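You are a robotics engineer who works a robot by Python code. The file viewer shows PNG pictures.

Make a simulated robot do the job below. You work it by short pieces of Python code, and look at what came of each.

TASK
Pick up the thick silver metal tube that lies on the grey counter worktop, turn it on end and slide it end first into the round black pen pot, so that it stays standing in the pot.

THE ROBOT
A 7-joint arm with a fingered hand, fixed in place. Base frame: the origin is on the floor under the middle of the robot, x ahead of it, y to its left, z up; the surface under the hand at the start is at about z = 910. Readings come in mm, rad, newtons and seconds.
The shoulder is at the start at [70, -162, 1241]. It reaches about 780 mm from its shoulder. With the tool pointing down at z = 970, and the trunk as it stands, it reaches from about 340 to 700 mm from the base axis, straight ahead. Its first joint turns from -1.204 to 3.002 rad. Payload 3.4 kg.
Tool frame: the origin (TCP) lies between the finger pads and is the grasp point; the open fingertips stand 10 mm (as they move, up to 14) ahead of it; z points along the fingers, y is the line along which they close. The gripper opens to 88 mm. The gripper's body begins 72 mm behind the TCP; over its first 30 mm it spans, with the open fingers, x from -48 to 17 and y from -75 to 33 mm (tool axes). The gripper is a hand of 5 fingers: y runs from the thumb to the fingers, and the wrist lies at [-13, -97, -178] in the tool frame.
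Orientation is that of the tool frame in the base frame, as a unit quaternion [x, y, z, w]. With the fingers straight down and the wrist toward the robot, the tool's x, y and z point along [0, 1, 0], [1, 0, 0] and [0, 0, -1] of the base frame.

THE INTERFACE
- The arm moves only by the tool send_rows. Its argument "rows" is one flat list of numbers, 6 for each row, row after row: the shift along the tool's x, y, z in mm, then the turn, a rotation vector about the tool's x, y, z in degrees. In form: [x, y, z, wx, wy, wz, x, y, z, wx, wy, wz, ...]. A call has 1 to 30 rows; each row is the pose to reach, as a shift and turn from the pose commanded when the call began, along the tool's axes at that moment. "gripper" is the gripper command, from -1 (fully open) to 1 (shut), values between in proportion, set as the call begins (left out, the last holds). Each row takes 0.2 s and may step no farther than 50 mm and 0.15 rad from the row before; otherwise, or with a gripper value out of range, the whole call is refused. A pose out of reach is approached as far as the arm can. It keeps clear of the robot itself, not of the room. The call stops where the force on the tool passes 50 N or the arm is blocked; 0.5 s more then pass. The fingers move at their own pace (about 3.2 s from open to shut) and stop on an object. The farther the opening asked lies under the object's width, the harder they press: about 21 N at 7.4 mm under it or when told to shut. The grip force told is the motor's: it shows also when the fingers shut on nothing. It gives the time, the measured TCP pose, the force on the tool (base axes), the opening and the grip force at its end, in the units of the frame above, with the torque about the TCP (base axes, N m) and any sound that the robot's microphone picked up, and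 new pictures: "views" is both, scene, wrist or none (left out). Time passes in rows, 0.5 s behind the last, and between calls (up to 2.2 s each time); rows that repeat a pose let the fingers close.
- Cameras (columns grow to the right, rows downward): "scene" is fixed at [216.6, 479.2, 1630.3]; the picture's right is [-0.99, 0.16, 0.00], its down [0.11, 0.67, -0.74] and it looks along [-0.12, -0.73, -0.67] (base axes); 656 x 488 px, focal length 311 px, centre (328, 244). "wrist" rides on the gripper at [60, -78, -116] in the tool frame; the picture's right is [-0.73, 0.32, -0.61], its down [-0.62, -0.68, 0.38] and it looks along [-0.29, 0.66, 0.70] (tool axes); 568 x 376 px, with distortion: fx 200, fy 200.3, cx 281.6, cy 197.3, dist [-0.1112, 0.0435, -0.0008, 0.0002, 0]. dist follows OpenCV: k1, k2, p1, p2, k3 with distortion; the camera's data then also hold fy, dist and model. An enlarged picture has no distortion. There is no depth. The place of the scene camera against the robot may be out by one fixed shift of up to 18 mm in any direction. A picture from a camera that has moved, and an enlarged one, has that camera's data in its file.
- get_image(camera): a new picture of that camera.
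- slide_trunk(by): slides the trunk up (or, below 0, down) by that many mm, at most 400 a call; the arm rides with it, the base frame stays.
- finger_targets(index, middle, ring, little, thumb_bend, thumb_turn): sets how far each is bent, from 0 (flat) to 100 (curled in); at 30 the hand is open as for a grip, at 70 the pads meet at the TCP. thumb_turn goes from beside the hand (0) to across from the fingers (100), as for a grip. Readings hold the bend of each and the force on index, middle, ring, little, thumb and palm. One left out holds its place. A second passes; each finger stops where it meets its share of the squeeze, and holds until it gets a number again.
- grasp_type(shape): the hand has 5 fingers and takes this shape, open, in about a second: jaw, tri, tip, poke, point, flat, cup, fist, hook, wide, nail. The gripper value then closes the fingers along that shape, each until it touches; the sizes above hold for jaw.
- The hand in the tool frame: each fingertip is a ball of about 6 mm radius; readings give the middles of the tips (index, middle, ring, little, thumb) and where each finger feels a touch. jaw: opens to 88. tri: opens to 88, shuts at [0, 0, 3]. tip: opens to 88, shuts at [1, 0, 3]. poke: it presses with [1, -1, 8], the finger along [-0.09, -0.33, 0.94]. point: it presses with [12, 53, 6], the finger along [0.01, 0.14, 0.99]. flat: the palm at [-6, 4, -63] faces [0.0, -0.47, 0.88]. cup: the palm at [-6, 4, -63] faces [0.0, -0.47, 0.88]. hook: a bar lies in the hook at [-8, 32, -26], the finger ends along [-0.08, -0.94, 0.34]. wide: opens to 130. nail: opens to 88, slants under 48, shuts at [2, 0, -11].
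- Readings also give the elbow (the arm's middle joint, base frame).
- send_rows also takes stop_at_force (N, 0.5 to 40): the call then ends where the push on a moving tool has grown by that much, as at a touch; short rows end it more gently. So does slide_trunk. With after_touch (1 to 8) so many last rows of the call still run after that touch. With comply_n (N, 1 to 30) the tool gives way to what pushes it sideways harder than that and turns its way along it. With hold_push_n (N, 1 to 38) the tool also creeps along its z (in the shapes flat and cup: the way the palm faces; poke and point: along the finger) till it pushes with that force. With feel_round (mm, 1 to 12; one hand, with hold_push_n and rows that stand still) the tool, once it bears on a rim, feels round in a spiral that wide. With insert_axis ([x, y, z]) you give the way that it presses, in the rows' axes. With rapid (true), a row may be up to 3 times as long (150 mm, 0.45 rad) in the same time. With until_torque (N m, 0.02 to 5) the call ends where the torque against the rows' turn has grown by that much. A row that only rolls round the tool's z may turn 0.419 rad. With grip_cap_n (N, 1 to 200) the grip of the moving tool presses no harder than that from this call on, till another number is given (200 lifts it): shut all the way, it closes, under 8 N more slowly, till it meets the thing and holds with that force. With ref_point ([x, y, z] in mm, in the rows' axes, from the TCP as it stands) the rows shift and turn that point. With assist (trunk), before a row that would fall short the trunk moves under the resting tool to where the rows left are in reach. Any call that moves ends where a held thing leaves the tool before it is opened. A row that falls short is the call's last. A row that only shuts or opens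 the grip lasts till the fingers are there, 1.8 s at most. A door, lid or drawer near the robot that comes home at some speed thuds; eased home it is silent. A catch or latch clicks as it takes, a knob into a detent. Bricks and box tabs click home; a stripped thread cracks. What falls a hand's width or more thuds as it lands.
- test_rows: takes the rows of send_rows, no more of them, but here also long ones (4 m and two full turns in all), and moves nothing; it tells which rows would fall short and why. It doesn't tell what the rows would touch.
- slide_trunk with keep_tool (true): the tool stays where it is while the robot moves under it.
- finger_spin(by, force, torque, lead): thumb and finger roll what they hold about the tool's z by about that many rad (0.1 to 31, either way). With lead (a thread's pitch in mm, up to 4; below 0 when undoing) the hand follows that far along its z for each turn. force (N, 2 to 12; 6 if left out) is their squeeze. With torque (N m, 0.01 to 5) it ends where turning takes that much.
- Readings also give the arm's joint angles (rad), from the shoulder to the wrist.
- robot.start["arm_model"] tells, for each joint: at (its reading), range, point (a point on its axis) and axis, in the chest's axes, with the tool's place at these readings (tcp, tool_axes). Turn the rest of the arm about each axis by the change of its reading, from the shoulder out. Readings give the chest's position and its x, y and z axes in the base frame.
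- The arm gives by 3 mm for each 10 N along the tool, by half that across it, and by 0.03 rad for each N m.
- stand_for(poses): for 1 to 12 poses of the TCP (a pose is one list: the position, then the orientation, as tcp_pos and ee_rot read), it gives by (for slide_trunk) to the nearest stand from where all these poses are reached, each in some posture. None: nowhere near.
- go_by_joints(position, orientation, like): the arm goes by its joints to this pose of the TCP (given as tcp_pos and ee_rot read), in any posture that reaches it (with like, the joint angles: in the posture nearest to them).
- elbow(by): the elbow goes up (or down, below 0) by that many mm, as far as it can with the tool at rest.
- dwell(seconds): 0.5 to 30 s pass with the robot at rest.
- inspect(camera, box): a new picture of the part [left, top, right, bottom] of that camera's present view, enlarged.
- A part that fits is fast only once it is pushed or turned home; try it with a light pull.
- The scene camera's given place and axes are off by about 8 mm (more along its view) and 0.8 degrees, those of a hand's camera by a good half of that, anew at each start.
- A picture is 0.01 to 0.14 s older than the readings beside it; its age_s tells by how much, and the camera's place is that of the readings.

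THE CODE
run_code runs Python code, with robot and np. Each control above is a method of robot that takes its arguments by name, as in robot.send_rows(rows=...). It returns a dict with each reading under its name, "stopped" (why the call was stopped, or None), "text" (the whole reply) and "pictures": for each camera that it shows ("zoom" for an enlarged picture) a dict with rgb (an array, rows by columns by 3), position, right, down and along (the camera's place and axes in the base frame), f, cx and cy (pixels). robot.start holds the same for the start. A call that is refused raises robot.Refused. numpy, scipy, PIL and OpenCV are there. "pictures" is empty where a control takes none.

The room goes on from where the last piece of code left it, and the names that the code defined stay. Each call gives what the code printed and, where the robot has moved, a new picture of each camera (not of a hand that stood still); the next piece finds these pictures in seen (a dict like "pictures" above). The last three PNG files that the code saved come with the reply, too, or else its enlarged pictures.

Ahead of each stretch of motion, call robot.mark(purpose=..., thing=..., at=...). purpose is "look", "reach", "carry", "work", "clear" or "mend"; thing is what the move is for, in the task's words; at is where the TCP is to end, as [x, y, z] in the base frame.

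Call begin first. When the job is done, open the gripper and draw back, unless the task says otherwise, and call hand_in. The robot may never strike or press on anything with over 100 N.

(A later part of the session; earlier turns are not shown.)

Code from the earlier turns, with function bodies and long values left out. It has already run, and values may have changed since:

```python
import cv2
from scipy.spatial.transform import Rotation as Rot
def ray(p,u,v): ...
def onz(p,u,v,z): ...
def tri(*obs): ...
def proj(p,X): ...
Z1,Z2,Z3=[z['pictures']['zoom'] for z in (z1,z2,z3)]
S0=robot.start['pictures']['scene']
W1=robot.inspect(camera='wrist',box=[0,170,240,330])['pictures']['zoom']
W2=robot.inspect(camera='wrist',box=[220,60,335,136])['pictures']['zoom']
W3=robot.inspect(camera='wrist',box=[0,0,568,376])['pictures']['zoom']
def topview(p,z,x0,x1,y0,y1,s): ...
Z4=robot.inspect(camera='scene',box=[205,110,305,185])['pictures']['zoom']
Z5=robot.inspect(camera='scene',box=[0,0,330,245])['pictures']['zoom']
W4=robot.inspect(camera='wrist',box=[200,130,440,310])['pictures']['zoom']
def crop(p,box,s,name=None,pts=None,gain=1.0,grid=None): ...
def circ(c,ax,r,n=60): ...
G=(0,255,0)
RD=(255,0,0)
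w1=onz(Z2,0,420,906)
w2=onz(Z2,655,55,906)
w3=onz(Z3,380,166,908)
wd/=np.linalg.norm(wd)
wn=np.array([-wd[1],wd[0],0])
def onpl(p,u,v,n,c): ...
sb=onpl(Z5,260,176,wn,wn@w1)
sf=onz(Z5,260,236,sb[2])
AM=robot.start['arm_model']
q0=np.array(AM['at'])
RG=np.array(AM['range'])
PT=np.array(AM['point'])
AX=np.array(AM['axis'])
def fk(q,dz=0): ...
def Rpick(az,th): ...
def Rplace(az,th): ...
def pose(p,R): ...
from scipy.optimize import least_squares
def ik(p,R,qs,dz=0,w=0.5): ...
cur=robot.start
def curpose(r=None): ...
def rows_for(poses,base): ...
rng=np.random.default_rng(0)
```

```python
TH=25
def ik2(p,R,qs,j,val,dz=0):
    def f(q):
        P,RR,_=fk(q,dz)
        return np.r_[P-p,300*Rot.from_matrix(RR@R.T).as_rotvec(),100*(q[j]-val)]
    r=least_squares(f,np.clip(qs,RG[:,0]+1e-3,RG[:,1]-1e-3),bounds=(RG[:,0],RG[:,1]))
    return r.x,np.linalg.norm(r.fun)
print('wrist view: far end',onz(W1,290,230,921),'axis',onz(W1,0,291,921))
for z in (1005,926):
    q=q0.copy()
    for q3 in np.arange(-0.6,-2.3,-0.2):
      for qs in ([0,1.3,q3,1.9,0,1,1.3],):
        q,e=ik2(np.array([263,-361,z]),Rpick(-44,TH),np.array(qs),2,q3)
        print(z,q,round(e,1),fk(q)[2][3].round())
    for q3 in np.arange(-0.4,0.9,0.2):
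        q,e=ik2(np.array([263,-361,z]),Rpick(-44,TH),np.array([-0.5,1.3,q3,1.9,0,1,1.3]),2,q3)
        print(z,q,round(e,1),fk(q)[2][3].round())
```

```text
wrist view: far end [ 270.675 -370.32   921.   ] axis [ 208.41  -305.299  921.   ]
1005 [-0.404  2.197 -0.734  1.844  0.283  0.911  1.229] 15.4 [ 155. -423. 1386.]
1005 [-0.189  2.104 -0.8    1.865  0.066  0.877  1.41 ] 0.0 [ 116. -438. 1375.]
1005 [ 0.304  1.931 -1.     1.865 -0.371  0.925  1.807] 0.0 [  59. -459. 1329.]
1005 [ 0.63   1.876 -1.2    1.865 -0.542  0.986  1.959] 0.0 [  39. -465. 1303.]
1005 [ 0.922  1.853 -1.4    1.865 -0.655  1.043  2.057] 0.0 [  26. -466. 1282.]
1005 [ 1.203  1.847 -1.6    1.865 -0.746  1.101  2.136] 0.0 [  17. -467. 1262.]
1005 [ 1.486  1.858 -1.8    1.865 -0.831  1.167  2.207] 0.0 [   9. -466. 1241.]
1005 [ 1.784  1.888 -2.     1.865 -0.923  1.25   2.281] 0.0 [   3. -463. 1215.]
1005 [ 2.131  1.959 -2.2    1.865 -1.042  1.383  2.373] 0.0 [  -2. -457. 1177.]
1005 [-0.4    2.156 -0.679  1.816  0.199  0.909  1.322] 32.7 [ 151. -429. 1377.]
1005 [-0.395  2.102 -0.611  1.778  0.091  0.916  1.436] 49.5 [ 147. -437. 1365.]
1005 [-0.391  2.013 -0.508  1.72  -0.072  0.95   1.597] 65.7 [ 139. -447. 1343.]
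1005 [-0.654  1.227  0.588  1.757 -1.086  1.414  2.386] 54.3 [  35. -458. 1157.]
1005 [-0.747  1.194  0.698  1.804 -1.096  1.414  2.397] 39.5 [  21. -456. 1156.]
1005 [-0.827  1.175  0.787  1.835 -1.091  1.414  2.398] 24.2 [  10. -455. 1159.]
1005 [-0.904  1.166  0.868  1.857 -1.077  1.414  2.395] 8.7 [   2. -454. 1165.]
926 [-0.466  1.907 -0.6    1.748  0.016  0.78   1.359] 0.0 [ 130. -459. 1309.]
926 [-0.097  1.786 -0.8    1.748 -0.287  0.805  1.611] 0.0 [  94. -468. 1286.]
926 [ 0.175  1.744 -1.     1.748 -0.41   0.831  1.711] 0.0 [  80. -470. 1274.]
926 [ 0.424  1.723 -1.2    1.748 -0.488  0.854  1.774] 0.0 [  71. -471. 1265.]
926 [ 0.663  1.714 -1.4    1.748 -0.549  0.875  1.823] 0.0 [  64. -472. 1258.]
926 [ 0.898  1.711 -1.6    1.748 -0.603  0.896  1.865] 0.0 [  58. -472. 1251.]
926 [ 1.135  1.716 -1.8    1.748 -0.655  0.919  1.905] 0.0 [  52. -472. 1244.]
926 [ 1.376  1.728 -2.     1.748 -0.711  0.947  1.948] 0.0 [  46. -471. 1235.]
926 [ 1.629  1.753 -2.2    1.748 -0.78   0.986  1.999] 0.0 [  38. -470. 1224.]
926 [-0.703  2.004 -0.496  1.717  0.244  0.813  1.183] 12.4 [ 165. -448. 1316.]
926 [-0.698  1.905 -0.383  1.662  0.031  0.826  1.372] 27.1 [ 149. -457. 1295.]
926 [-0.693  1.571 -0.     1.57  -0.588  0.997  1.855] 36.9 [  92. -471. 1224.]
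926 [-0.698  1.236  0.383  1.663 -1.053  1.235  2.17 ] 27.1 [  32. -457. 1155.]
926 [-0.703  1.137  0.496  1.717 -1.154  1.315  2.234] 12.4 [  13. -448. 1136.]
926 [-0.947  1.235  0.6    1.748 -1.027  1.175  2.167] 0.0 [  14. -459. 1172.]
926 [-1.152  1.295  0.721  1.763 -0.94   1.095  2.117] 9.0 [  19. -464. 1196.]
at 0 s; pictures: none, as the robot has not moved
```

```python
def tubevec(th): return np.array([np.cos(np.radians(th)),0,np.sin(np.radians(th))])
qa,e=ik(np.array([263,-361,1060.]),Rpick(-45,TH),q0);print(qa,e)
for q3 in (-0.9,-1.3,-1.7):
    qb,e=ik2(np.array([730,-350,1150.]),Rplace(-45,TH),np.array([1.5,0.68,q3,0.87,0.5,-0.5,-0.4]),2,q3);print(qb,e)
    for s in np.linspace(0,1,9):
        p,R,P=fk(qa*(1-s)+qb*s);print('   ',p.round(),(p+R@tubevec(TH)*105).round(),P[3].round(),P[5].round())
```

```text
[-0.205  2.316 -0.853  1.907  0.267  0.993  1.305] 0.0014642492184350374
[ 1.214  0.759 -0.9    1.204  0.6   -0.734 -0.717] 1.835212363434403e-13
    [ 263. -361. 1060.] [ 189. -287. 1060.] [ 128. -404. 1428.] [ 256. -491. 1216.]
    [ 331. -400. 1039.] [ 267. -326. 1001.] [  93. -436. 1385.] [ 257. -508. 1193.]
    [ 400. -437. 1031.] [ 357. -367.  965.] [  75. -459. 1331.] [ 272. -516. 1167.]
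    [ 465. -466. 1031.] [ 447. -405.  948.] [  79. -470. 1275.] [ 302. -512. 1143.]
    [ 526. -483. 1037.] [ 527. -434.  945.] [ 102. -470. 1223.] [ 345. -496. 1127.]
    [ 585. -482. 1049.] [ 596. -445.  951.] [ 142. -458. 1183.] [ 398. -467. 1126.]
    [ 641. -459. 1069.] [ 654. -434.  968.] [ 193. -435. 1160.] [ 455. -425. 1143.]
    [ 691. -414. 1102.] [ 699. -401.  998.] [ 249. -401. 1157.] [ 509. -372. 1180.]
    [ 730. -350. 1150.] [ 730. -350. 1045.] [ 301. -358. 1175.] [ 551. -308. 1237.]
[ 1.413  0.83  -1.3    1.204  0.655 -0.626 -0.481] 3.394400533468256e-13
    [ 263. -361. 1060.] [ 189. -287. 1060.] [ 128. -404. 1428.] [ 256. -491. 1216.]
    [ 321. -405. 1038.] [ 258. -328. 1005.] [  88. -436. 1387.] [ 247. -514. 1193.]
    [ 379. -444. 1023.] [ 337. -368.  964.] [  68. -458. 1335.] [ 255. -524. 1163.]
    [ 438. -472. 1012.] [ 416. -402.  937.] [  71. -470. 1279.] [ 282. -521. 1132.]
    [ 500. -484. 1007.] [ 494. -423.  921.] [  95. -471. 1230.] [ 327. -504. 1111.]
    [ 565. -476. 1013.] [ 567. -427.  920.] [ 138. -461. 1194.] [ 385. -473. 1108.]
    [ 629. -449. 1037.] [ 634. -413.  938.] [ 191. -440. 1179.] [ 448. -429. 1127.]
    [ 687. -405. 1083.] [ 690. -385.  980.] [ 247. -410. 1185.] [ 507. -373. 1171.]
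    [ 730. -350. 1150.] [ 730. -350. 1045.] [ 297. -371. 1214.] [ 551. -308. 1237.]
[ 1.629  0.84  -1.7    1.204  0.668 -0.52  -0.233] 4.636069847878992e-13
    [ 263. -361. 1060.] [ 189. -287. 1060.] [ 128. -404. 1428.] [ 256. -491. 1216.]
    [ 310. -409. 1037.] [ 250. -328. 1007.] [  83. -436. 1387.] [ 237. -518. 1191.]
    [ 359. -447. 1012.] [ 318. -365.  962.] [  61. -458. 1333.] [ 239. -530. 1154.]
    [ 413. -470.  989.] [ 389. -391.  924.] [  65. -470. 1277.] [ 265. -526. 1116.]
    [ 476. -473.  974.] [ 464. -401.  898.] [  93. -471. 1229.] [ 313. -505. 1090.]
    [ 547. -458.  976.] [ 541. -396.  891.] [ 140. -461. 1198.] [ 376. -471. 1085.]
    [ 619. -428. 1004.] [ 615. -382.  910.] [ 196. -441. 1191.] [ 445. -425. 1109.]
    [ 683. -390. 1062.] [ 681. -365.  960.] [ 252. -411. 1210.] [ 507. -370. 1161.]
    [ 730. -350. 1150.] [ 730. -350. 1045.] [ 297. -373. 1252.] [ 551. -308. 1237.]
at 0 s; pictures: none, as the robot has not moved
```

```python
from scipy.spatial.transform import Slerp
def show(r):
    global cur
    cur=r
    for k in ('stopped','t','tcp_pos','ee_rot','contact_force','ft_torque','finger_gap','gripper_force','bend','finger forces','fingertips','joint angles','elbow','chest position'):
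        print(k,r.get(k))
    print({k:v for k,v in r.items() if k not in robot.start})
def smooth(n):
    s=np.arange(1,n+1)/n;return s*s*(3-2*s)
def bez(ps,s):
    ps=[np.array(p,float) for p in ps]
    while len(ps)>1: ps=[a*(1-s)+b*s for a,b in zip(ps,ps[1:])]
    return ps[0]
def path(base,via,R1,n):
    sl=Slerp([0,1],Rot.from_matrix([base[1],R1]))
    return [(bez([base[0]]+list(via),s),sl(s).as_matrix()) for s in smooth(n)]
CMD=curpose()
def go(poses,**kw):
    global CMD
    r=robot.send_rows(rows=rows_for(poses,CMD),**kw)
    show(r)
    CMD=(np.array(poses[-1][0],float),poses[-1][1]) if not r['stopped'] else curpose(r)
    return r
RP=Rpick(-45.5,TH);pre=[263,-362.5,975]
ps=path(CMD,[[263,-362.5,1060],pre],RP,12)
t=robot.test_rows(rows=rows_for(ps,CMD));print(t['text'])
assert 'every row' in t['text']
robot.mark(purpose='reach',thing='thick silver metal tube',at=[263,-362.5,926])
r=robot.grasp_type(shape='tri');print(r['fingertips'],r['bend'])
r=go(ps,gripper=-0.15)
```

```text
every row is in reach
fingertips at the last pose, as now bent (base frame): [[294.0, -323.0, 975.0], [303.0, -331.0, 969.0], [313.0, -341.0, 965.0], [325.0, -356.0, 974.0], [227.0, -396.0, 974.0]]
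[[7.1, 48.7, 1.6], [-7.5, 49.7, 2.3], [-20.7, -7.1, -41.6], [-31.3, -7.2, -46.2], [0.4, -49.5, 1.2]] [31.0, 30.0, 92.0, 92.0, 30.0, 97.0]
stopped None
t 4.3
tcp_pos [262.1, -363.3, 974.9]
ee_rot [0.379, 0.899, 0.085, -0.2]
contact_force [0.4, 0.3, 0.3]
ft_torque [0.0, 0.01, 0.04]
finger_gap 50.2
gripper_force 0.0
bend [47.0, 47.0, 95.0, 96.0, 47.0, 100.0]
finger forces [0.0, 0.0, 0.1, 0.0, 0.0, 0.0]
fingertips [[6.1, 30.9, 2.7], [-6.9, 31.5, 2.8], [-21.5, -6.6, -47.6], [-30.7, -6.7, -50.9], [-0.1, -31.0, 2.7]]
joint angles [-0.353, 2.086, -0.75, 1.845, 0.194, 0.826, 1.279]
elbow [138.2, -437.1, 1363.2]
chest position [0.3, -3.3, 1242.2]
{"joints allow a turn about the tool's z of": [4.014, -0.873]}
at 4 s; pictures: scene, wrist
```

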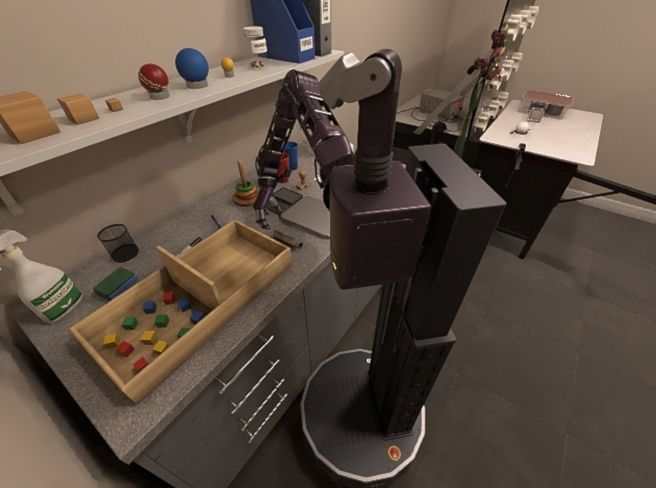

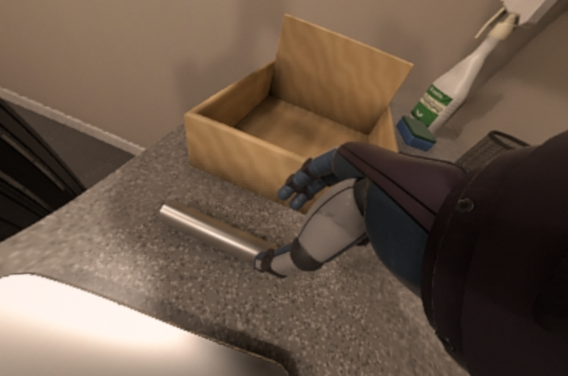

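```python
WA=seen['wrist'];SA=seen['scene'];RA=cur
W5=robot.inspect(camera='wrist',box=[140,165,330,290])['pictures']['zoom']
Z6=robot.inspect(camera='scene',box=[225,185,325,260])['pictures']['zoom']
W6=robot.inspect(camera='wrist',box=[150,0,450,200])['pictures']['zoom']
def tips(r):
    p,R=curpose(r);return p+np.array(r['fingertips'])@R.T
def balls(pic,r,idx=(0,1,4),rad=6):
    return np.vstack([circ(t,t-pic['position'],rad,20) for t in tips(r)[list(idx)]])
B=np.array([270.7,-370.3,921]);a=np.array([np.cos(np.radians(-45.5)),np.sin(np.radians(-45.5)),0]);A=B-116*a
tb=np.vstack([circ(A,a,12.2,30),circ(B,a,12.2,30)])
crop(W5,(0,0,568,377),2,'a.png',[(tb,G),(balls(W5,RA),RD)],1.3,20)
crop(Z6,(150,100,560,440),3,'b.png',[(tb,G),(balls(Z6,RA),RD)],1.6,20)
crop(W6,(0,0,568,377),2,'c.png',None,1.3,20);
```

```text
at 4 s; pictures: a.png, b.png, c.png
```

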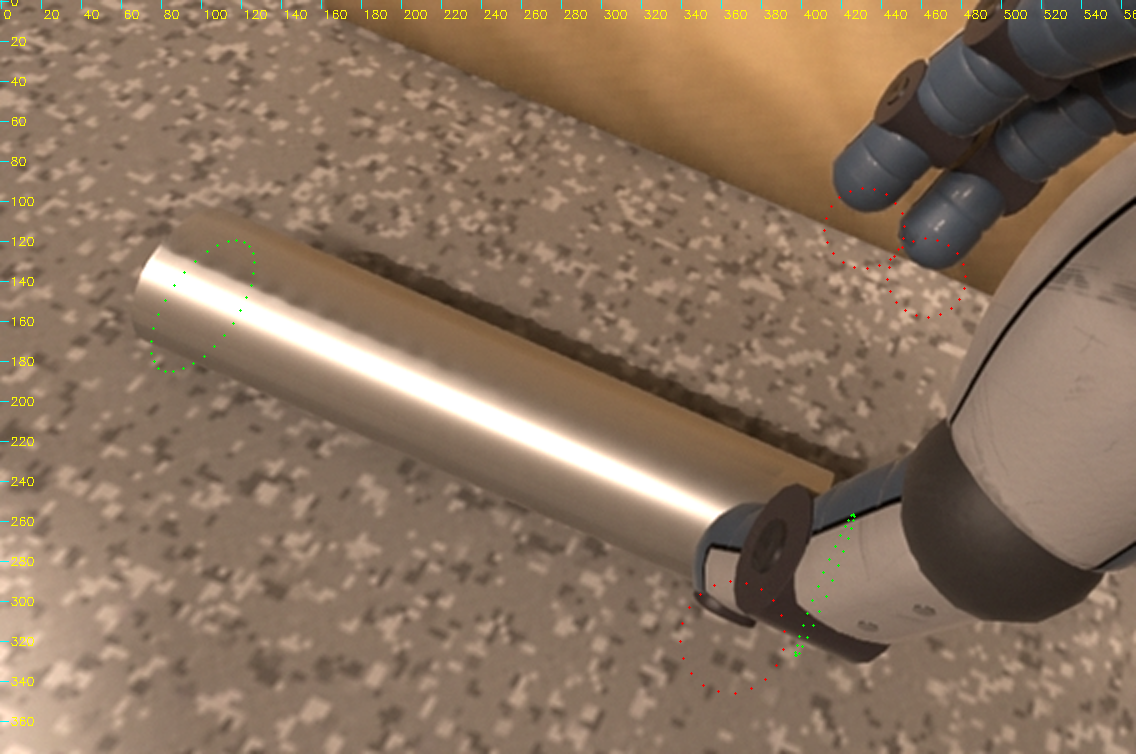

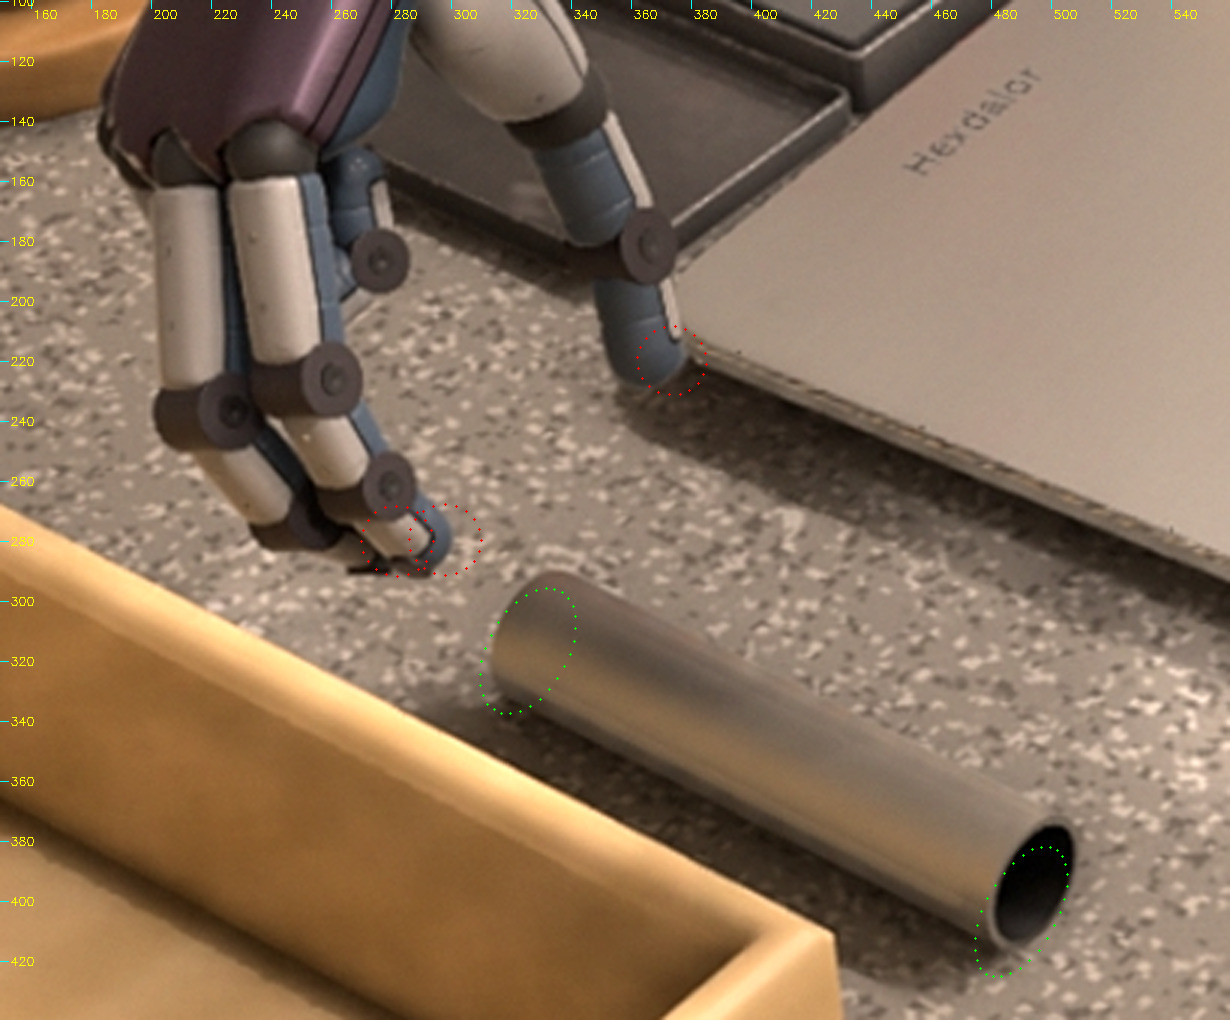

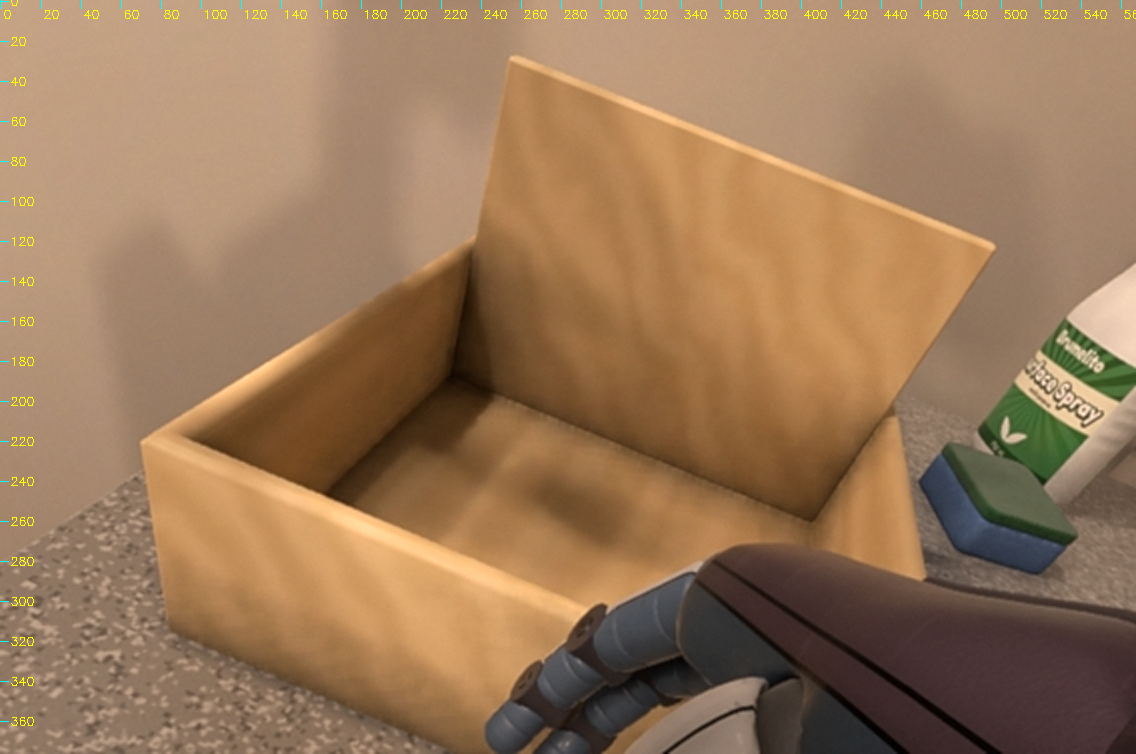

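```python
crop(W4,(60,60,330,370),3,'a.png',[(balls(W4,robot.start),RD)],2.0,20)
crop(Z4,(130,280,450,470),3,'b.png',[(balls(Z4,robot.start),RD)],1.8,20)
crop(W1,(0,0,568,377),2,'c.png',None,1.5,20);
```

```text
at 4 s; pictures: a.png, b.png, c.png
```

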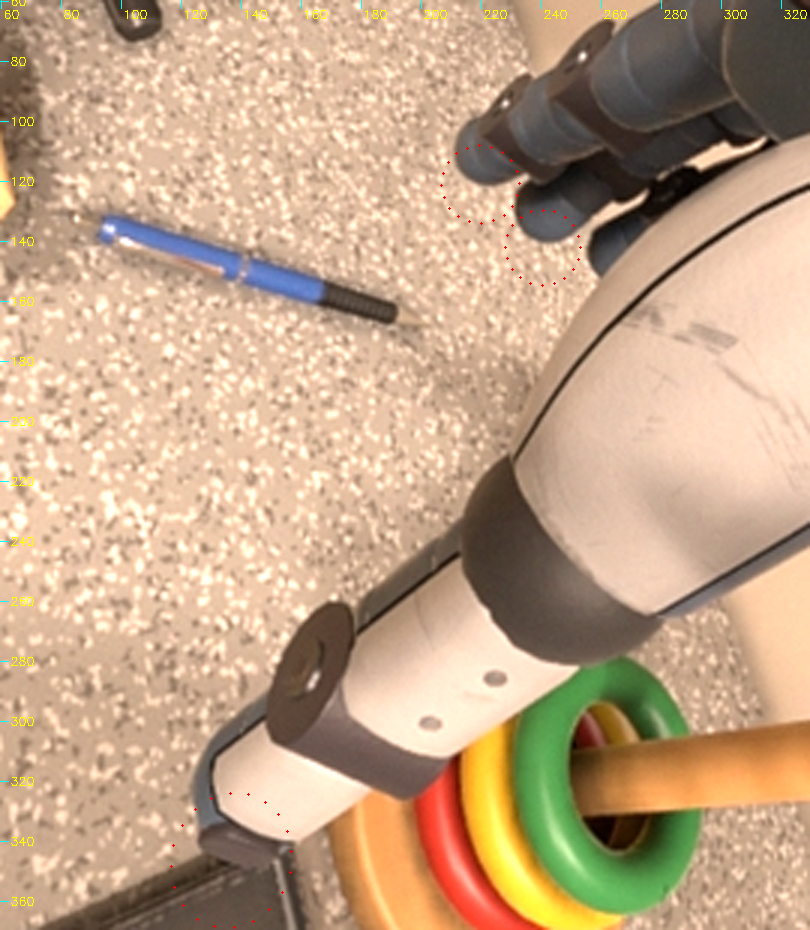

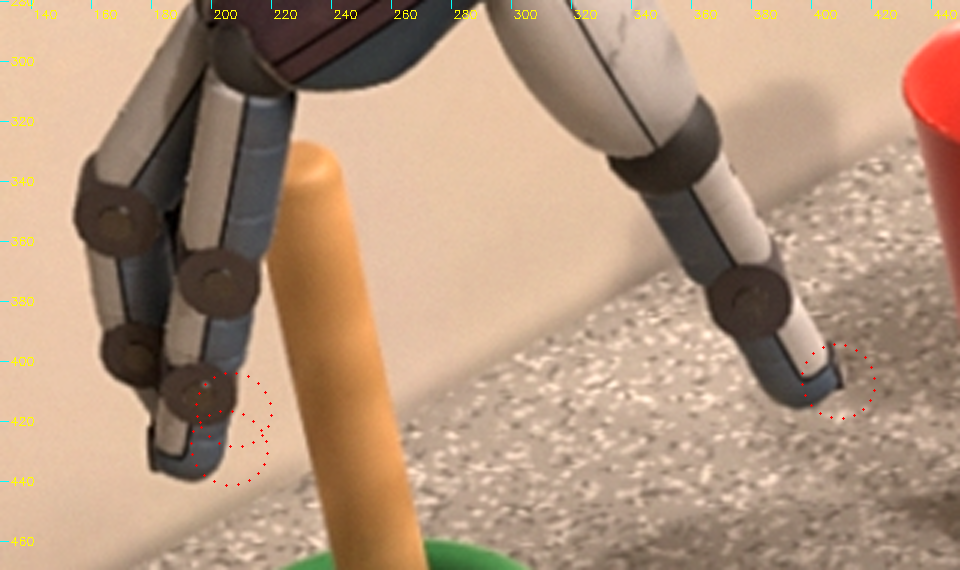

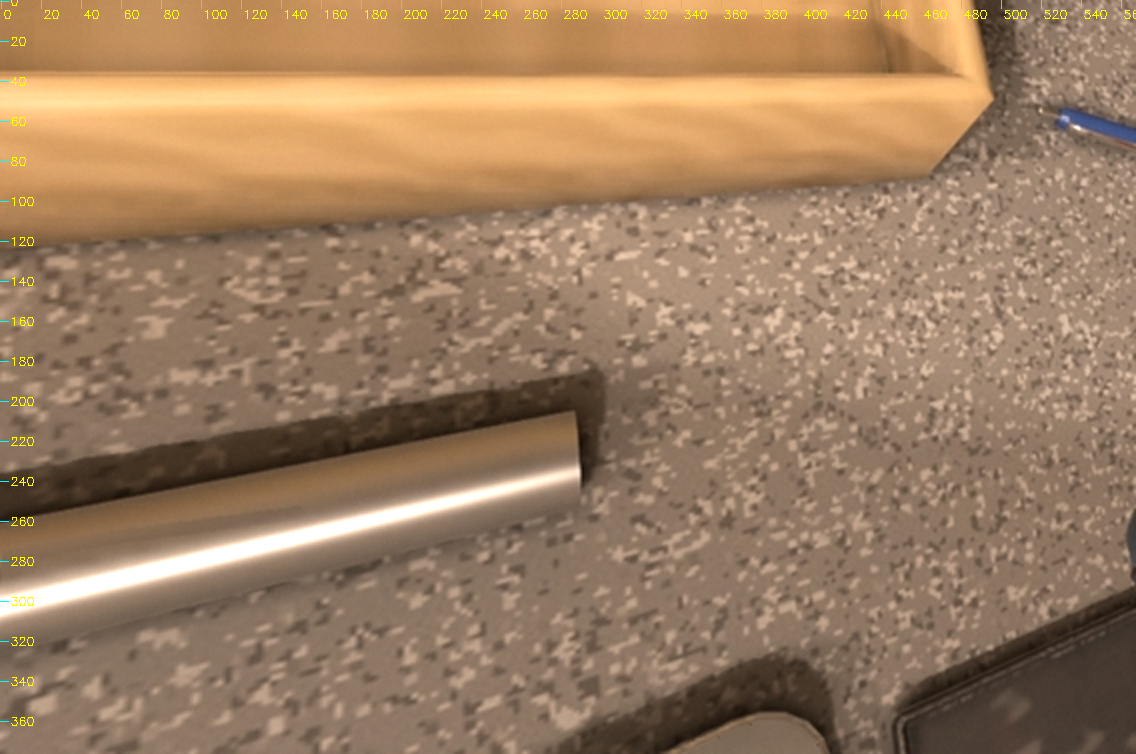

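```python
W7=robot.inspect(camera='wrist',box=[120,170,430,376])['pictures']['zoom']
def rect(p,z,x0,x1,y0,y1,s):
    xs=np.arange(x0,x1,1/s);ys=np.arange(y1,y0,-1/s)
    X,Y=np.meshgrid(xs,ys);P=np.stack([X.ravel(),Y.ravel(),np.full(X.size,z)],1)
    uv=proj(p,P).reshape(*X.shape,2).astype(np.float32)
    return cv2.remap(np.ascontiguousarray(p['rgb']),uv[...,0],uv[...,1],cv2.INTER_LINEAR)
def texmatch(pa,pb,z=908,box=(120,480,-540,-220),s=2,h=24,sr=36,thr=0.6):
    def pre(p):
        g=cv2.cvtColor(rect(p,z,*box,s),cv2.COLOR_RGB2GRAY).astype(np.float32);m=g>3
        g=np.log(g+8);return cv2.GaussianBlur(g,(0,0),1.2)-cv2.GaussianBlur(g,(0,0),4),m
    (ga,ma),(gb,mb)=pre(pa),pre(pb);out=[]
    for y in range(h+sr,ga.shape[0]-h-sr,30):
        for x in range(h+sr,ga.shape[1]-h-sr,30):
            if not ma[y-h-8:y+h+8,x-h-8:x+h+8].all(): continue
            c=cv2.matchTemplate(gb[y-h-sr:y+h+sr,x-h-sr:x+h+sr],ga[y-h:y+h,x-h:x+h],cv2.TM_CCOEFF_NORMED)
            _,m,_,(i,j)=cv2.minMaxLoc(c);c2=c.copy();c2[max(0,j-6):j+7,max(0,i-6):i+7]=0
            if m>thr and c2.max()<0.7*m:
                Pa=[box[0]+x/s,box[3]-y/s,z];Pb=[box[0]+(x+i-sr)/s,box[3]-(y+j-sr)/s,z]
                out.append((proj(pa,Pa)[0],proj(pb,Pb)[0],np.array(Pa),np.array(Pb)-Pa))
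    return out
M=[]
for na,nb in (('W1','W7'),('W1','Z1'),('W7','Z1'),('W4','Z6')):
    m=texmatch(globals()[na],globals()[nb]);print(na,nb,len(m))
    if m:
        D=np.array([x[3] for x in m]);print(np.median(D,0),D.std(0));M.append((na,nb,m))
```

```text
W1 W7 79
[0.5 6.  0. ] [2.904 2.27  0.   ]
W1 Z1 61
[-2.  -4.5  0. ] [1.477 1.967 0.   ]
W7 Z1 67
[ -1.5 -11.5   0. ] [2.393 3.647 0.   ]
W4 Z6 20
[-2. -3.  0.] [0.238 0.715 0.   ]
at 4 s; pictures: 065_zoom.png
```

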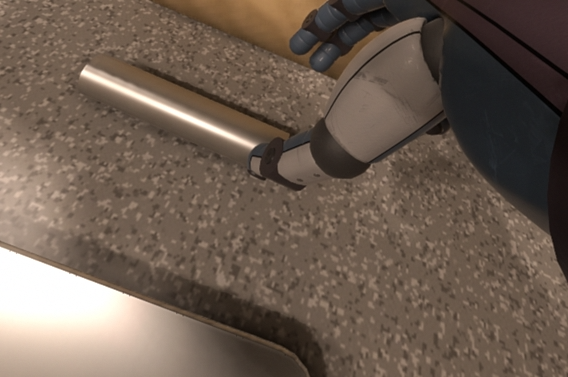

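```python
def corr(p,x):
    isS=np.allclose(p['position'],S0['position'],atol=1)
    d=x[6:12] if isS else x[0:6]
    C=np.stack([p['right'],p['down'],p['along']],1)
    C2=C@Rot.from_rotvec(np.radians(d[3:])).as_matrix()
    q=dict(p);q['position']=p['position']+C@d[:3];q['right'],q['down'],q['along']=C2.T;return q
def rays(p,UV):
    UV=np.atleast_2d(np.array(UV,float));d=p['along']+((UV[:,:1]-p['cx'])/p['f'])*p['right']+((UV[:,1:]-p['cy'])/p['f'])*p['down']
    return d/np.linalg.norm(d,axis=1)[:,None]
def onzs(p,UV,z):
    d=rays(p,UV);return p['position']+d*((z-p['position'][2])/d[:,2:])
T0=tips(robot.start);TA=tips(RA)
known=[(W5,(432.5,88),TA[0],.6),(W5,(465,117),TA[1],.6),(W5,(373,281),TA[4],1.2),(W4,(222.5,109.5),T0[0],.6),(W4,(242.5,129),T0[1],.6),(W4,(146,324),T0[4],1.2),
       (Z6,(290,279),TA[0],.8),(Z6,(364,215),TA[4],1.2),(Z4,(193,428.5),T0[0],.8),(Z4,(396,403),T0[4],1.2)]
shared=[[(Z2,244,179),(W2,321,140)],[(Z2,327,315),(W2,231,255)],[(Z3,381,238),(W1,496,49)],[(Z3,214,296),(W3,196,20),(W6,495,121)],[(Z1,329,345),(W6,70,220)],[(Z1,342,455),(W6,84,314)]]
TM=[(globals()[a_],globals()[b_],np.array([x[0] for x in m]),np.array([x[1] for x in m])) for a_,b_,m in M]
def resid(x,v=False):
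    r=[x[0:3]/4,x[3:6]/0.45,x[6:9]/9,x[9:12]/0.8,[(x[12]-910)/8]]
    for p,uv,X,s in known:
        q=corr(p,x);e=np.cross(X-q['position'],rays(q,uv)[0]);r.append(e/s)
        if v: print('k',np.linalg.norm(e).round(1),end=' ')
    for obs in shared:
        ob=[(corr(p,x),u,w) for p,u,w in obs];X,e=tri(*ob)
        for q,u,w in ob: r.append(np.cross(X-q['position'],rays(q,(u,w))[0])/1.2)
        if v: print('s',X,e)
    for pa,pb,ua,ub in TM:
        e=(onzs(corr(pa,x),ua,x[12])-onzs(corr(pb,x),ub,x[12]))[:,:2];r.append(e.ravel()/1.5)
        if v: print('t',np.median(e,0),np.median(np.abs(e),0))
    return np.concatenate(r)
sol=least_squares(resid,np.r_[np.zeros(12),910.],loss='soft_l1');XC=sol.x;print(XC);resid(XC,True)
print(np.sqrt(np.diag(np.linalg.inv(sol.jac.T@sol.jac))))
zc=XC[12]+12.2
print('scene',onz(corr(Z1,XC),397,330,zc),onz(corr(Z1,XC),230.5,246,zc))
print('wrist0',onz(corr(W1,XC),287,230,zc),onz(corr(W1,XC),0,290,zc))
A=onz(corr(Z1,XC),397,330,zc);B=onz(corr(Z1,XC),230.5,246,zc);a=(B-A)/np.linalg.norm(B-A);print(np.linalg.norm(B-A),np.degrees(np.arctan2(a[1],a[0])))
tb=np.vstack([circ(A,a,12.2,30),circ(B,a,12.2,30)])
crop(corr(W5,XC),(0,0,568,377),2,'a.png',[(tb,G),(balls(W5,RA),RD)],1.3,20)
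crop(corr(W1,XC),(0,150,350,350),3,'b.png',[(tb,G)],1.5,20);
```

```text
[ -1.368   7.088  -4.401   0.272   0.075   0.432   3.607   7.919   4.714   0.255  -0.048   0.828 911.402]
k 1.7 k 0.2 k 0.8 k 0.8 k 0.4 k 1.7 k 0.6 k 1.4 k 0.6 k 0.6 s [ 759.42  -362.657 1005.783] [0.0, 0.0]
s [ 760.281 -362.895  915.19 ] [0.3, 0.3]
s [ 393.036 -391.639  982.802] [0.5, 0.5]
s [ 568.838 -201.802 1060.865] [0.1, 1.1, 1.1]
s [ 218.402 -215.999  984.144] [0.1, 0.1]
s [ 218.561 -215.267  911.687] [0.4, 0.4]
t [-0.035 -0.043] [0.141 0.131]
t [-0.03  -0.019] [0.127 0.119]
t [0.019 0.057] [0.121 0.135]
t [-0.069  0.031] [0.16 0.11]
[0.462 0.606 0.416 0.164 0.136 0.103 3.219 2.433 3.368 0.128 0.171 0.12  0.758]
scene [ 183.844 -287.373  923.602] [ 265.088 -369.984  923.602]
wrist0 [ 263.703 -369.857  923.602] [ 203.039 -306.061  923.602]
115.86729881170852 -45.478081246307795
at 4 s; pictures: a.png, b.png
```

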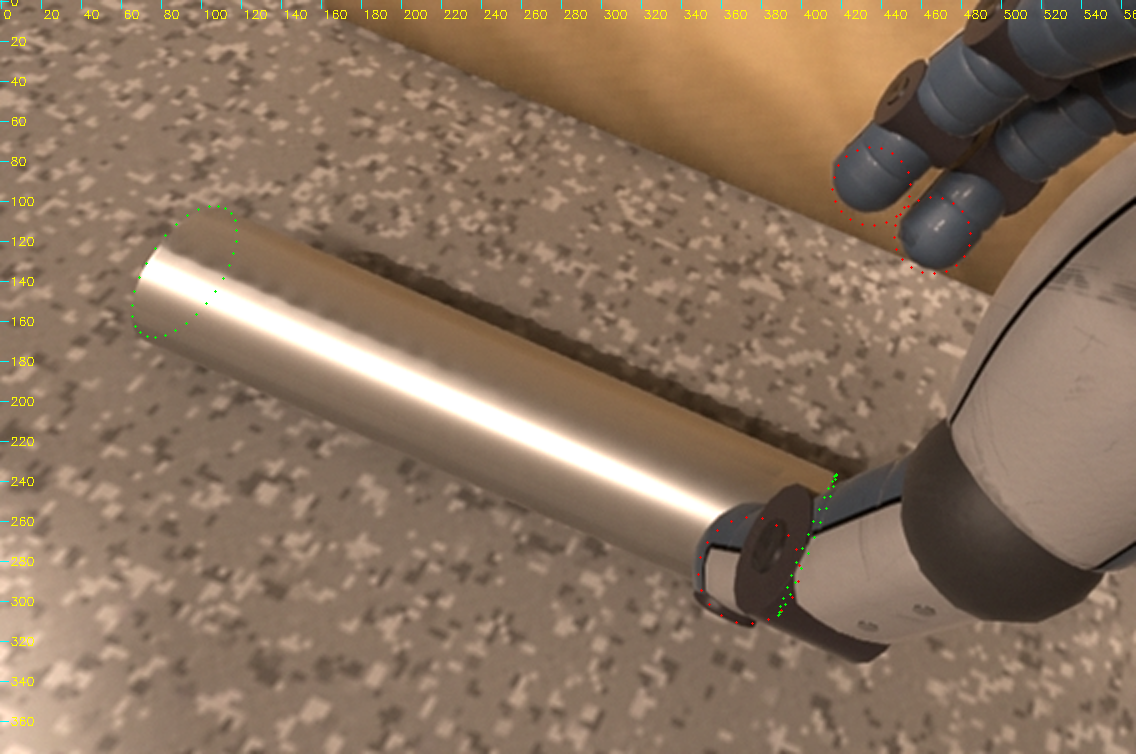

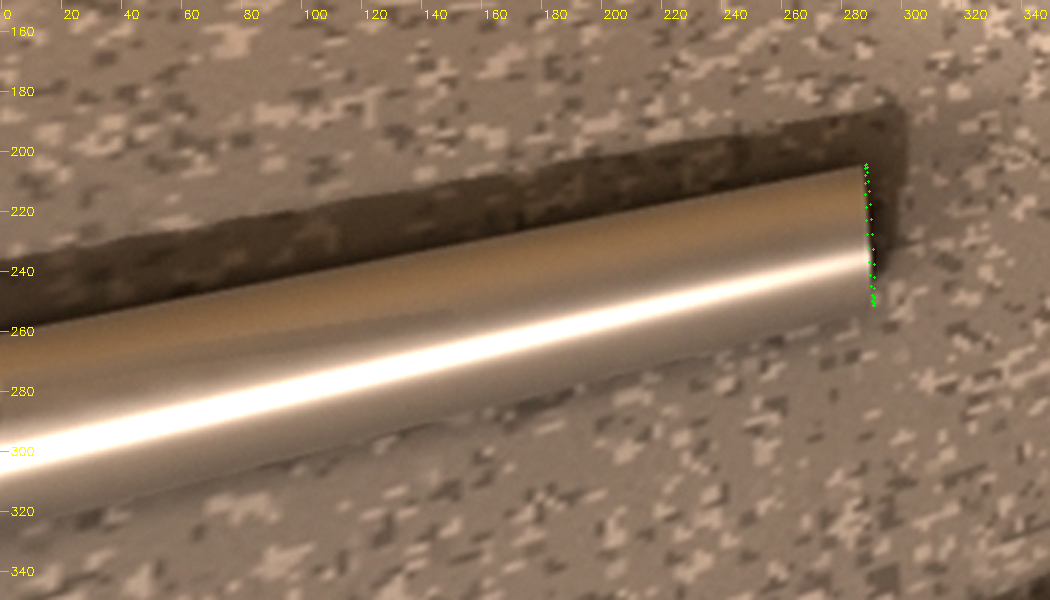

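```python
Bt=np.array([264.9,-369.9,923.6]);g=Bt-11.3*a;g[2]=924.6
off=CMD[0]-curpose()[0];print(off,np.degrees(Rot.from_matrix(curpose()[1].T@RP).as_rotvec()))
robot.mark(purpose='reach',thing='thick silver metal tube',at=[float(x) for x in g])
ps=path(CMD,[g+off+[0,0,30],g+off+[0,0,15],g+off],RP,7)
r=go(ps,stop_at_force=4,views='wrist')
W8=robot.inspect(camera='wrist',box=[110,90,350,280])['pictures']['zoom']
Z7=robot.inspect(camera='scene',box=[225,185,325,260])['pictures']['zoom']
crop(corr(W8,XC),(0,0,568,377),2,'a.png',[(tb,G),(balls(W8,r),RD)],1.3,20)
crop(corr(Z7,XC),(200,160,560,440),3,'b.png',[(tb,G),(balls(Z7,r),RD)],1.6,20)
n=np.array([-a[1],a[0],0]);print((tips(r)-Bt)@np.stack([-a,n,[0,0,1]],1))
```

```text
[0.9 0.8 0.1] [ 0.163 -0.114 -0.182]
stopped None
t 6.9
tcp_pos [260.2, -360.2, 925.6]
ee_rot [0.379, 0.899, 0.084, -0.201]
contact_force [-0.3, -0.4, 0.3]
ft_torque [0.04, 0.0, 0.02]
finger_gap 50.2
gripper_force 0.1
bend [47.0, 47.0, 95.0, 96.0, 47.0, 100.0]
finger forces [0.0, 0.0, 0.0, 0.0, 0.1, 0.0]
fingertips [[6.1, 30.9, 2.7], [-6.9, 31.5, 2.8], [-21.5, -6.6, -47.6], [-30.7, -6.7, -50.9], [-0.1, -31.0, 2.7]]
joint angles [-0.487, 1.946, -0.632, 1.78, 0.12, 0.754, 1.285]
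elbow [136.1, -454.1, 1315.5]
chest position [0.4, -3.4, 1242.2]
{"joints allow a turn about the tool's z of": [3.665, -0.873]}
[[ 16.76   34.376   2.11 ]
 [  5.035  34.923  -3.511]
 [-29.468  -3.259  35.942]
 [-39.198  -3.399  35.016]
 [ 11.39  -27.548  -0.445]]
at 7 s; pictures: scene, wrist, a.png, b.png
```

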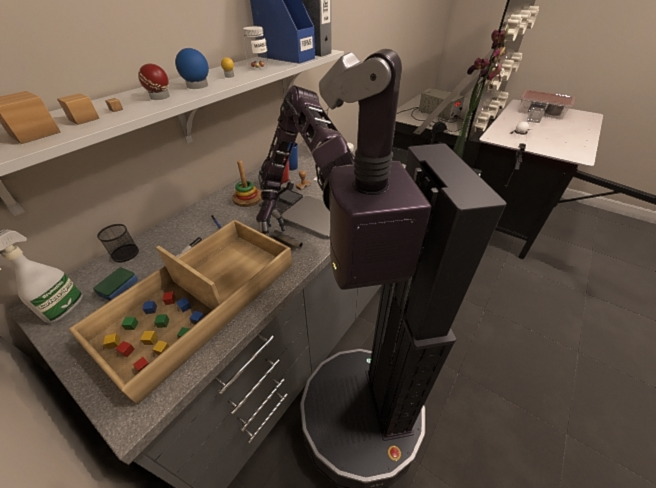

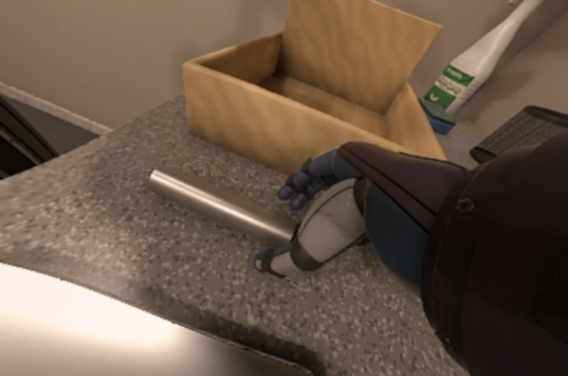

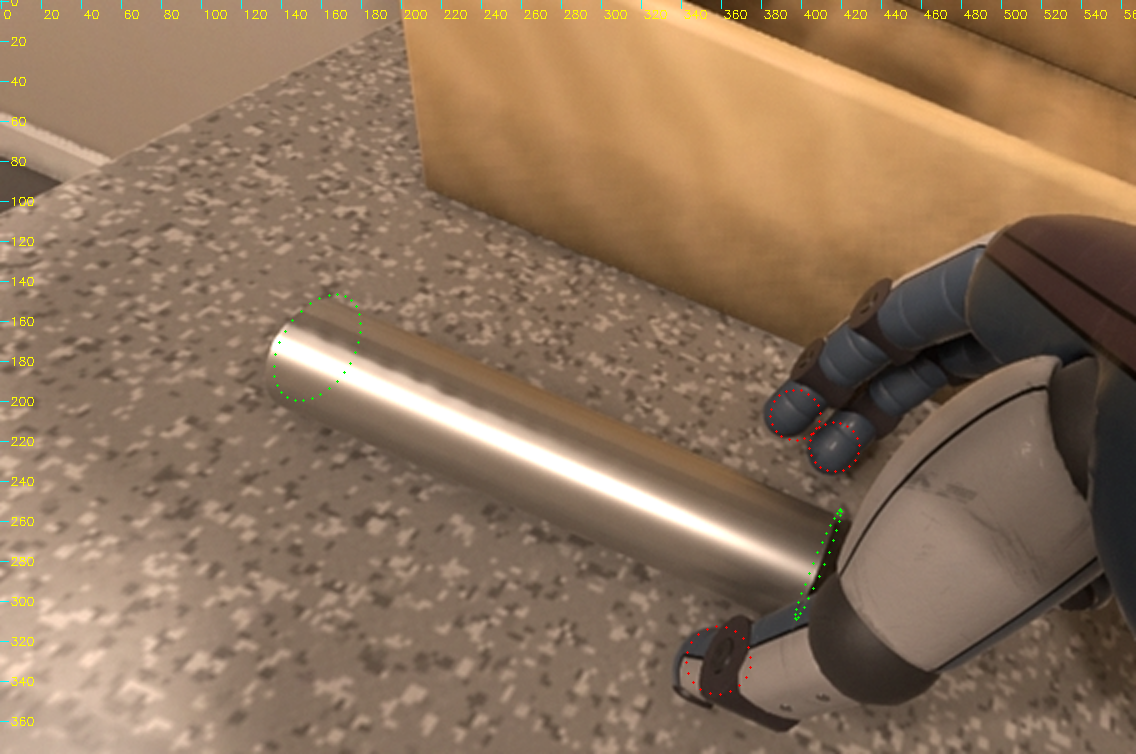

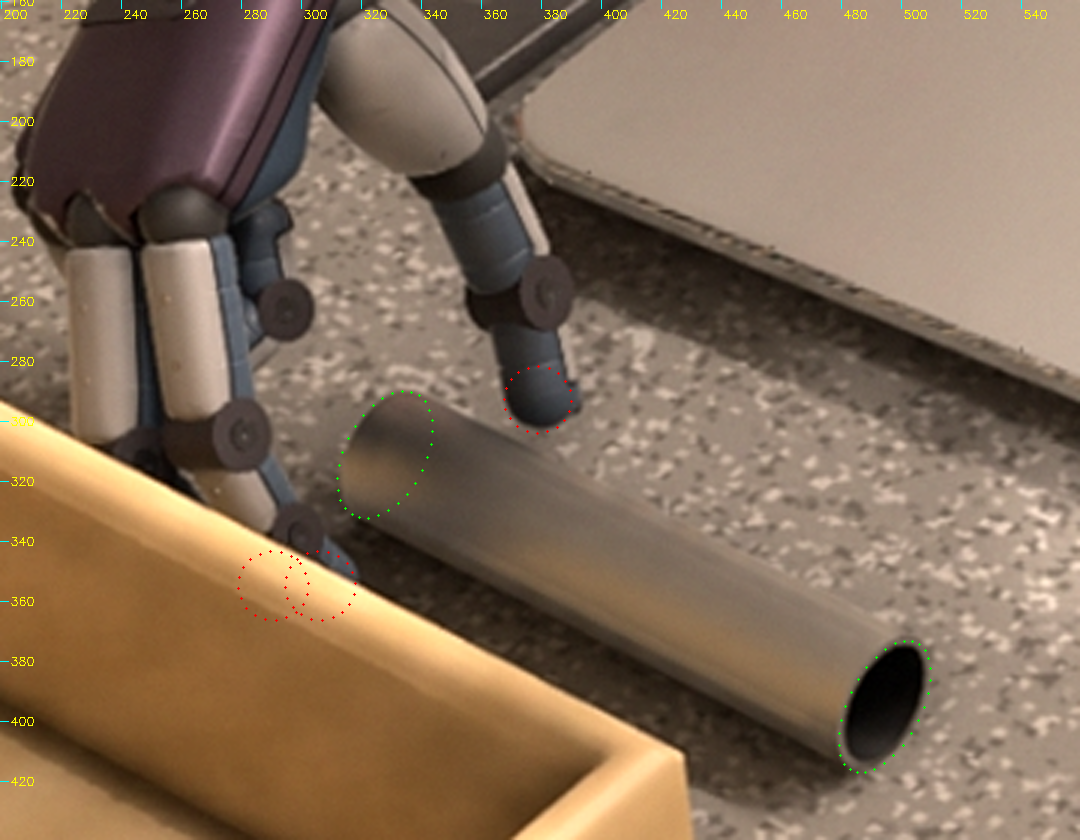

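```python
tgt=CMD[0]-3.3*n-1.8*a+[0,0,-1.0]
r=go([(tgt,RP)]*6,gripper=1,views='wrist')
print(r['text'])
W8=robot.inspect(camera='wrist',box=[110,90,350,280])['pictures']['zoom']
Z7=robot.inspect(camera='scene',box=[225,185,325,260])['pictures']['zoom']
crop(corr(W8,XC),(0,0,568,377),2,'a.png',[(tb,G),(balls(W8,r),RD)],1.3,20)
crop(corr(Z7,XC),(200,160,560,440),3,'b.png',[(tb,G),(balls(Z7,r),RD)],1.6,20)
print((tips(r)-Bt)@np.stack([-a,n,[0,0,1]],1))
```

```text
stopped None
t 8.6
tcp_pos [253.7, -361.8, 923.6]
ee_rot [0.379, 0.899, 0.085, -0.2]
contact_force [-0.3, 0.8, 0.1]
ft_torque [0.01, 0.01, 0.0]
finger_gap 19.2
gripper_force 21.2
bend [62.0, 62.0, 97.0, 97.0, 61.0, 100.0]
finger forces [9.8, 8.0, 0.0, 0.0, 17.5, 0.0]
fingertips [[7.2, 14.6, 3.6], [-7.3, 14.3, 3.0], [-21.4, -5.9, -48.8], [-31.4, -6.7, -53.8], [-0.4, -15.8, 1.7]]
joint angles [-0.475, 1.941, -0.654, 1.782, 0.124, 0.756, 1.269]
elbow [133.0, -453.2, 1316.9]
chest position [0.2, -3.5, 1242.2]
{'mean force': [0.17, -0.2, 0.29], 'touch': [[6.8, 11.2, 4.4], [-7.4, 11.3, 2.3], None, None, [0.5, -13.1, 2.0]], "joints allow a turn about the tool's z of": [3.665, -0.873]}
t: 8.6
tcp_pos: [253.7, -361.8, 923.6]
ee_rot: [0.379, 0.899, 0.085, -0.2]
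contact_force: [-0.3, 0.8, 0.1]
mean force: [0.17, -0.2, 0.29]
ft_torque: [0.01, 0.01, 0.0]
finger_gap: 19.2
gripper_force: 21.2
shape: tri
bend: [62.0, 62.0, 97.0, 97.0, 61.0, 100.0]
finger forces: [9.8, 8.0, 0.0, 0.0, 17.5, 0.0]
fingertips: [[7.2, 14.6, 3.6], [-7.3, 14.3, 3.0], [-21.4, -5.9, -48.8], [-31.4, -6.7, -53.8], [-0.4, -15.8, 1.7]]
touch: [[6.8, 11.2, 4.4], [-7.4, 11.3, 2.3], -, -, [0.5, -13.1, 2.0]]
joint angles: [-0.475, 1.941, -0.654, 1.782, 0.124, 0.756, 1.269]
elbow: [133.0, -453.2, 1316.9]
joints allow a turn about the tool's z of: [3.665, -0.873]
trunk travel left (down, up): [-728.0, 212.0]
chest position: [0.2, -3.5, 1242.2]
chest axes: [[1.0, 0.0, 0.0], [0.0, 1.0, 0.0026], [0.0, -0.0026, 1.0]]
[[ 21.61   12.33   -0.186]
 [  8.228  11.977  -5.797]
 [-26.434  -8.428  35.097]
 [-37.607  -9.279  35.379]
 [ 14.058 -18.102  -1.729]]
at 9 s; pictures: scene, wrist, a.png, b.png
```

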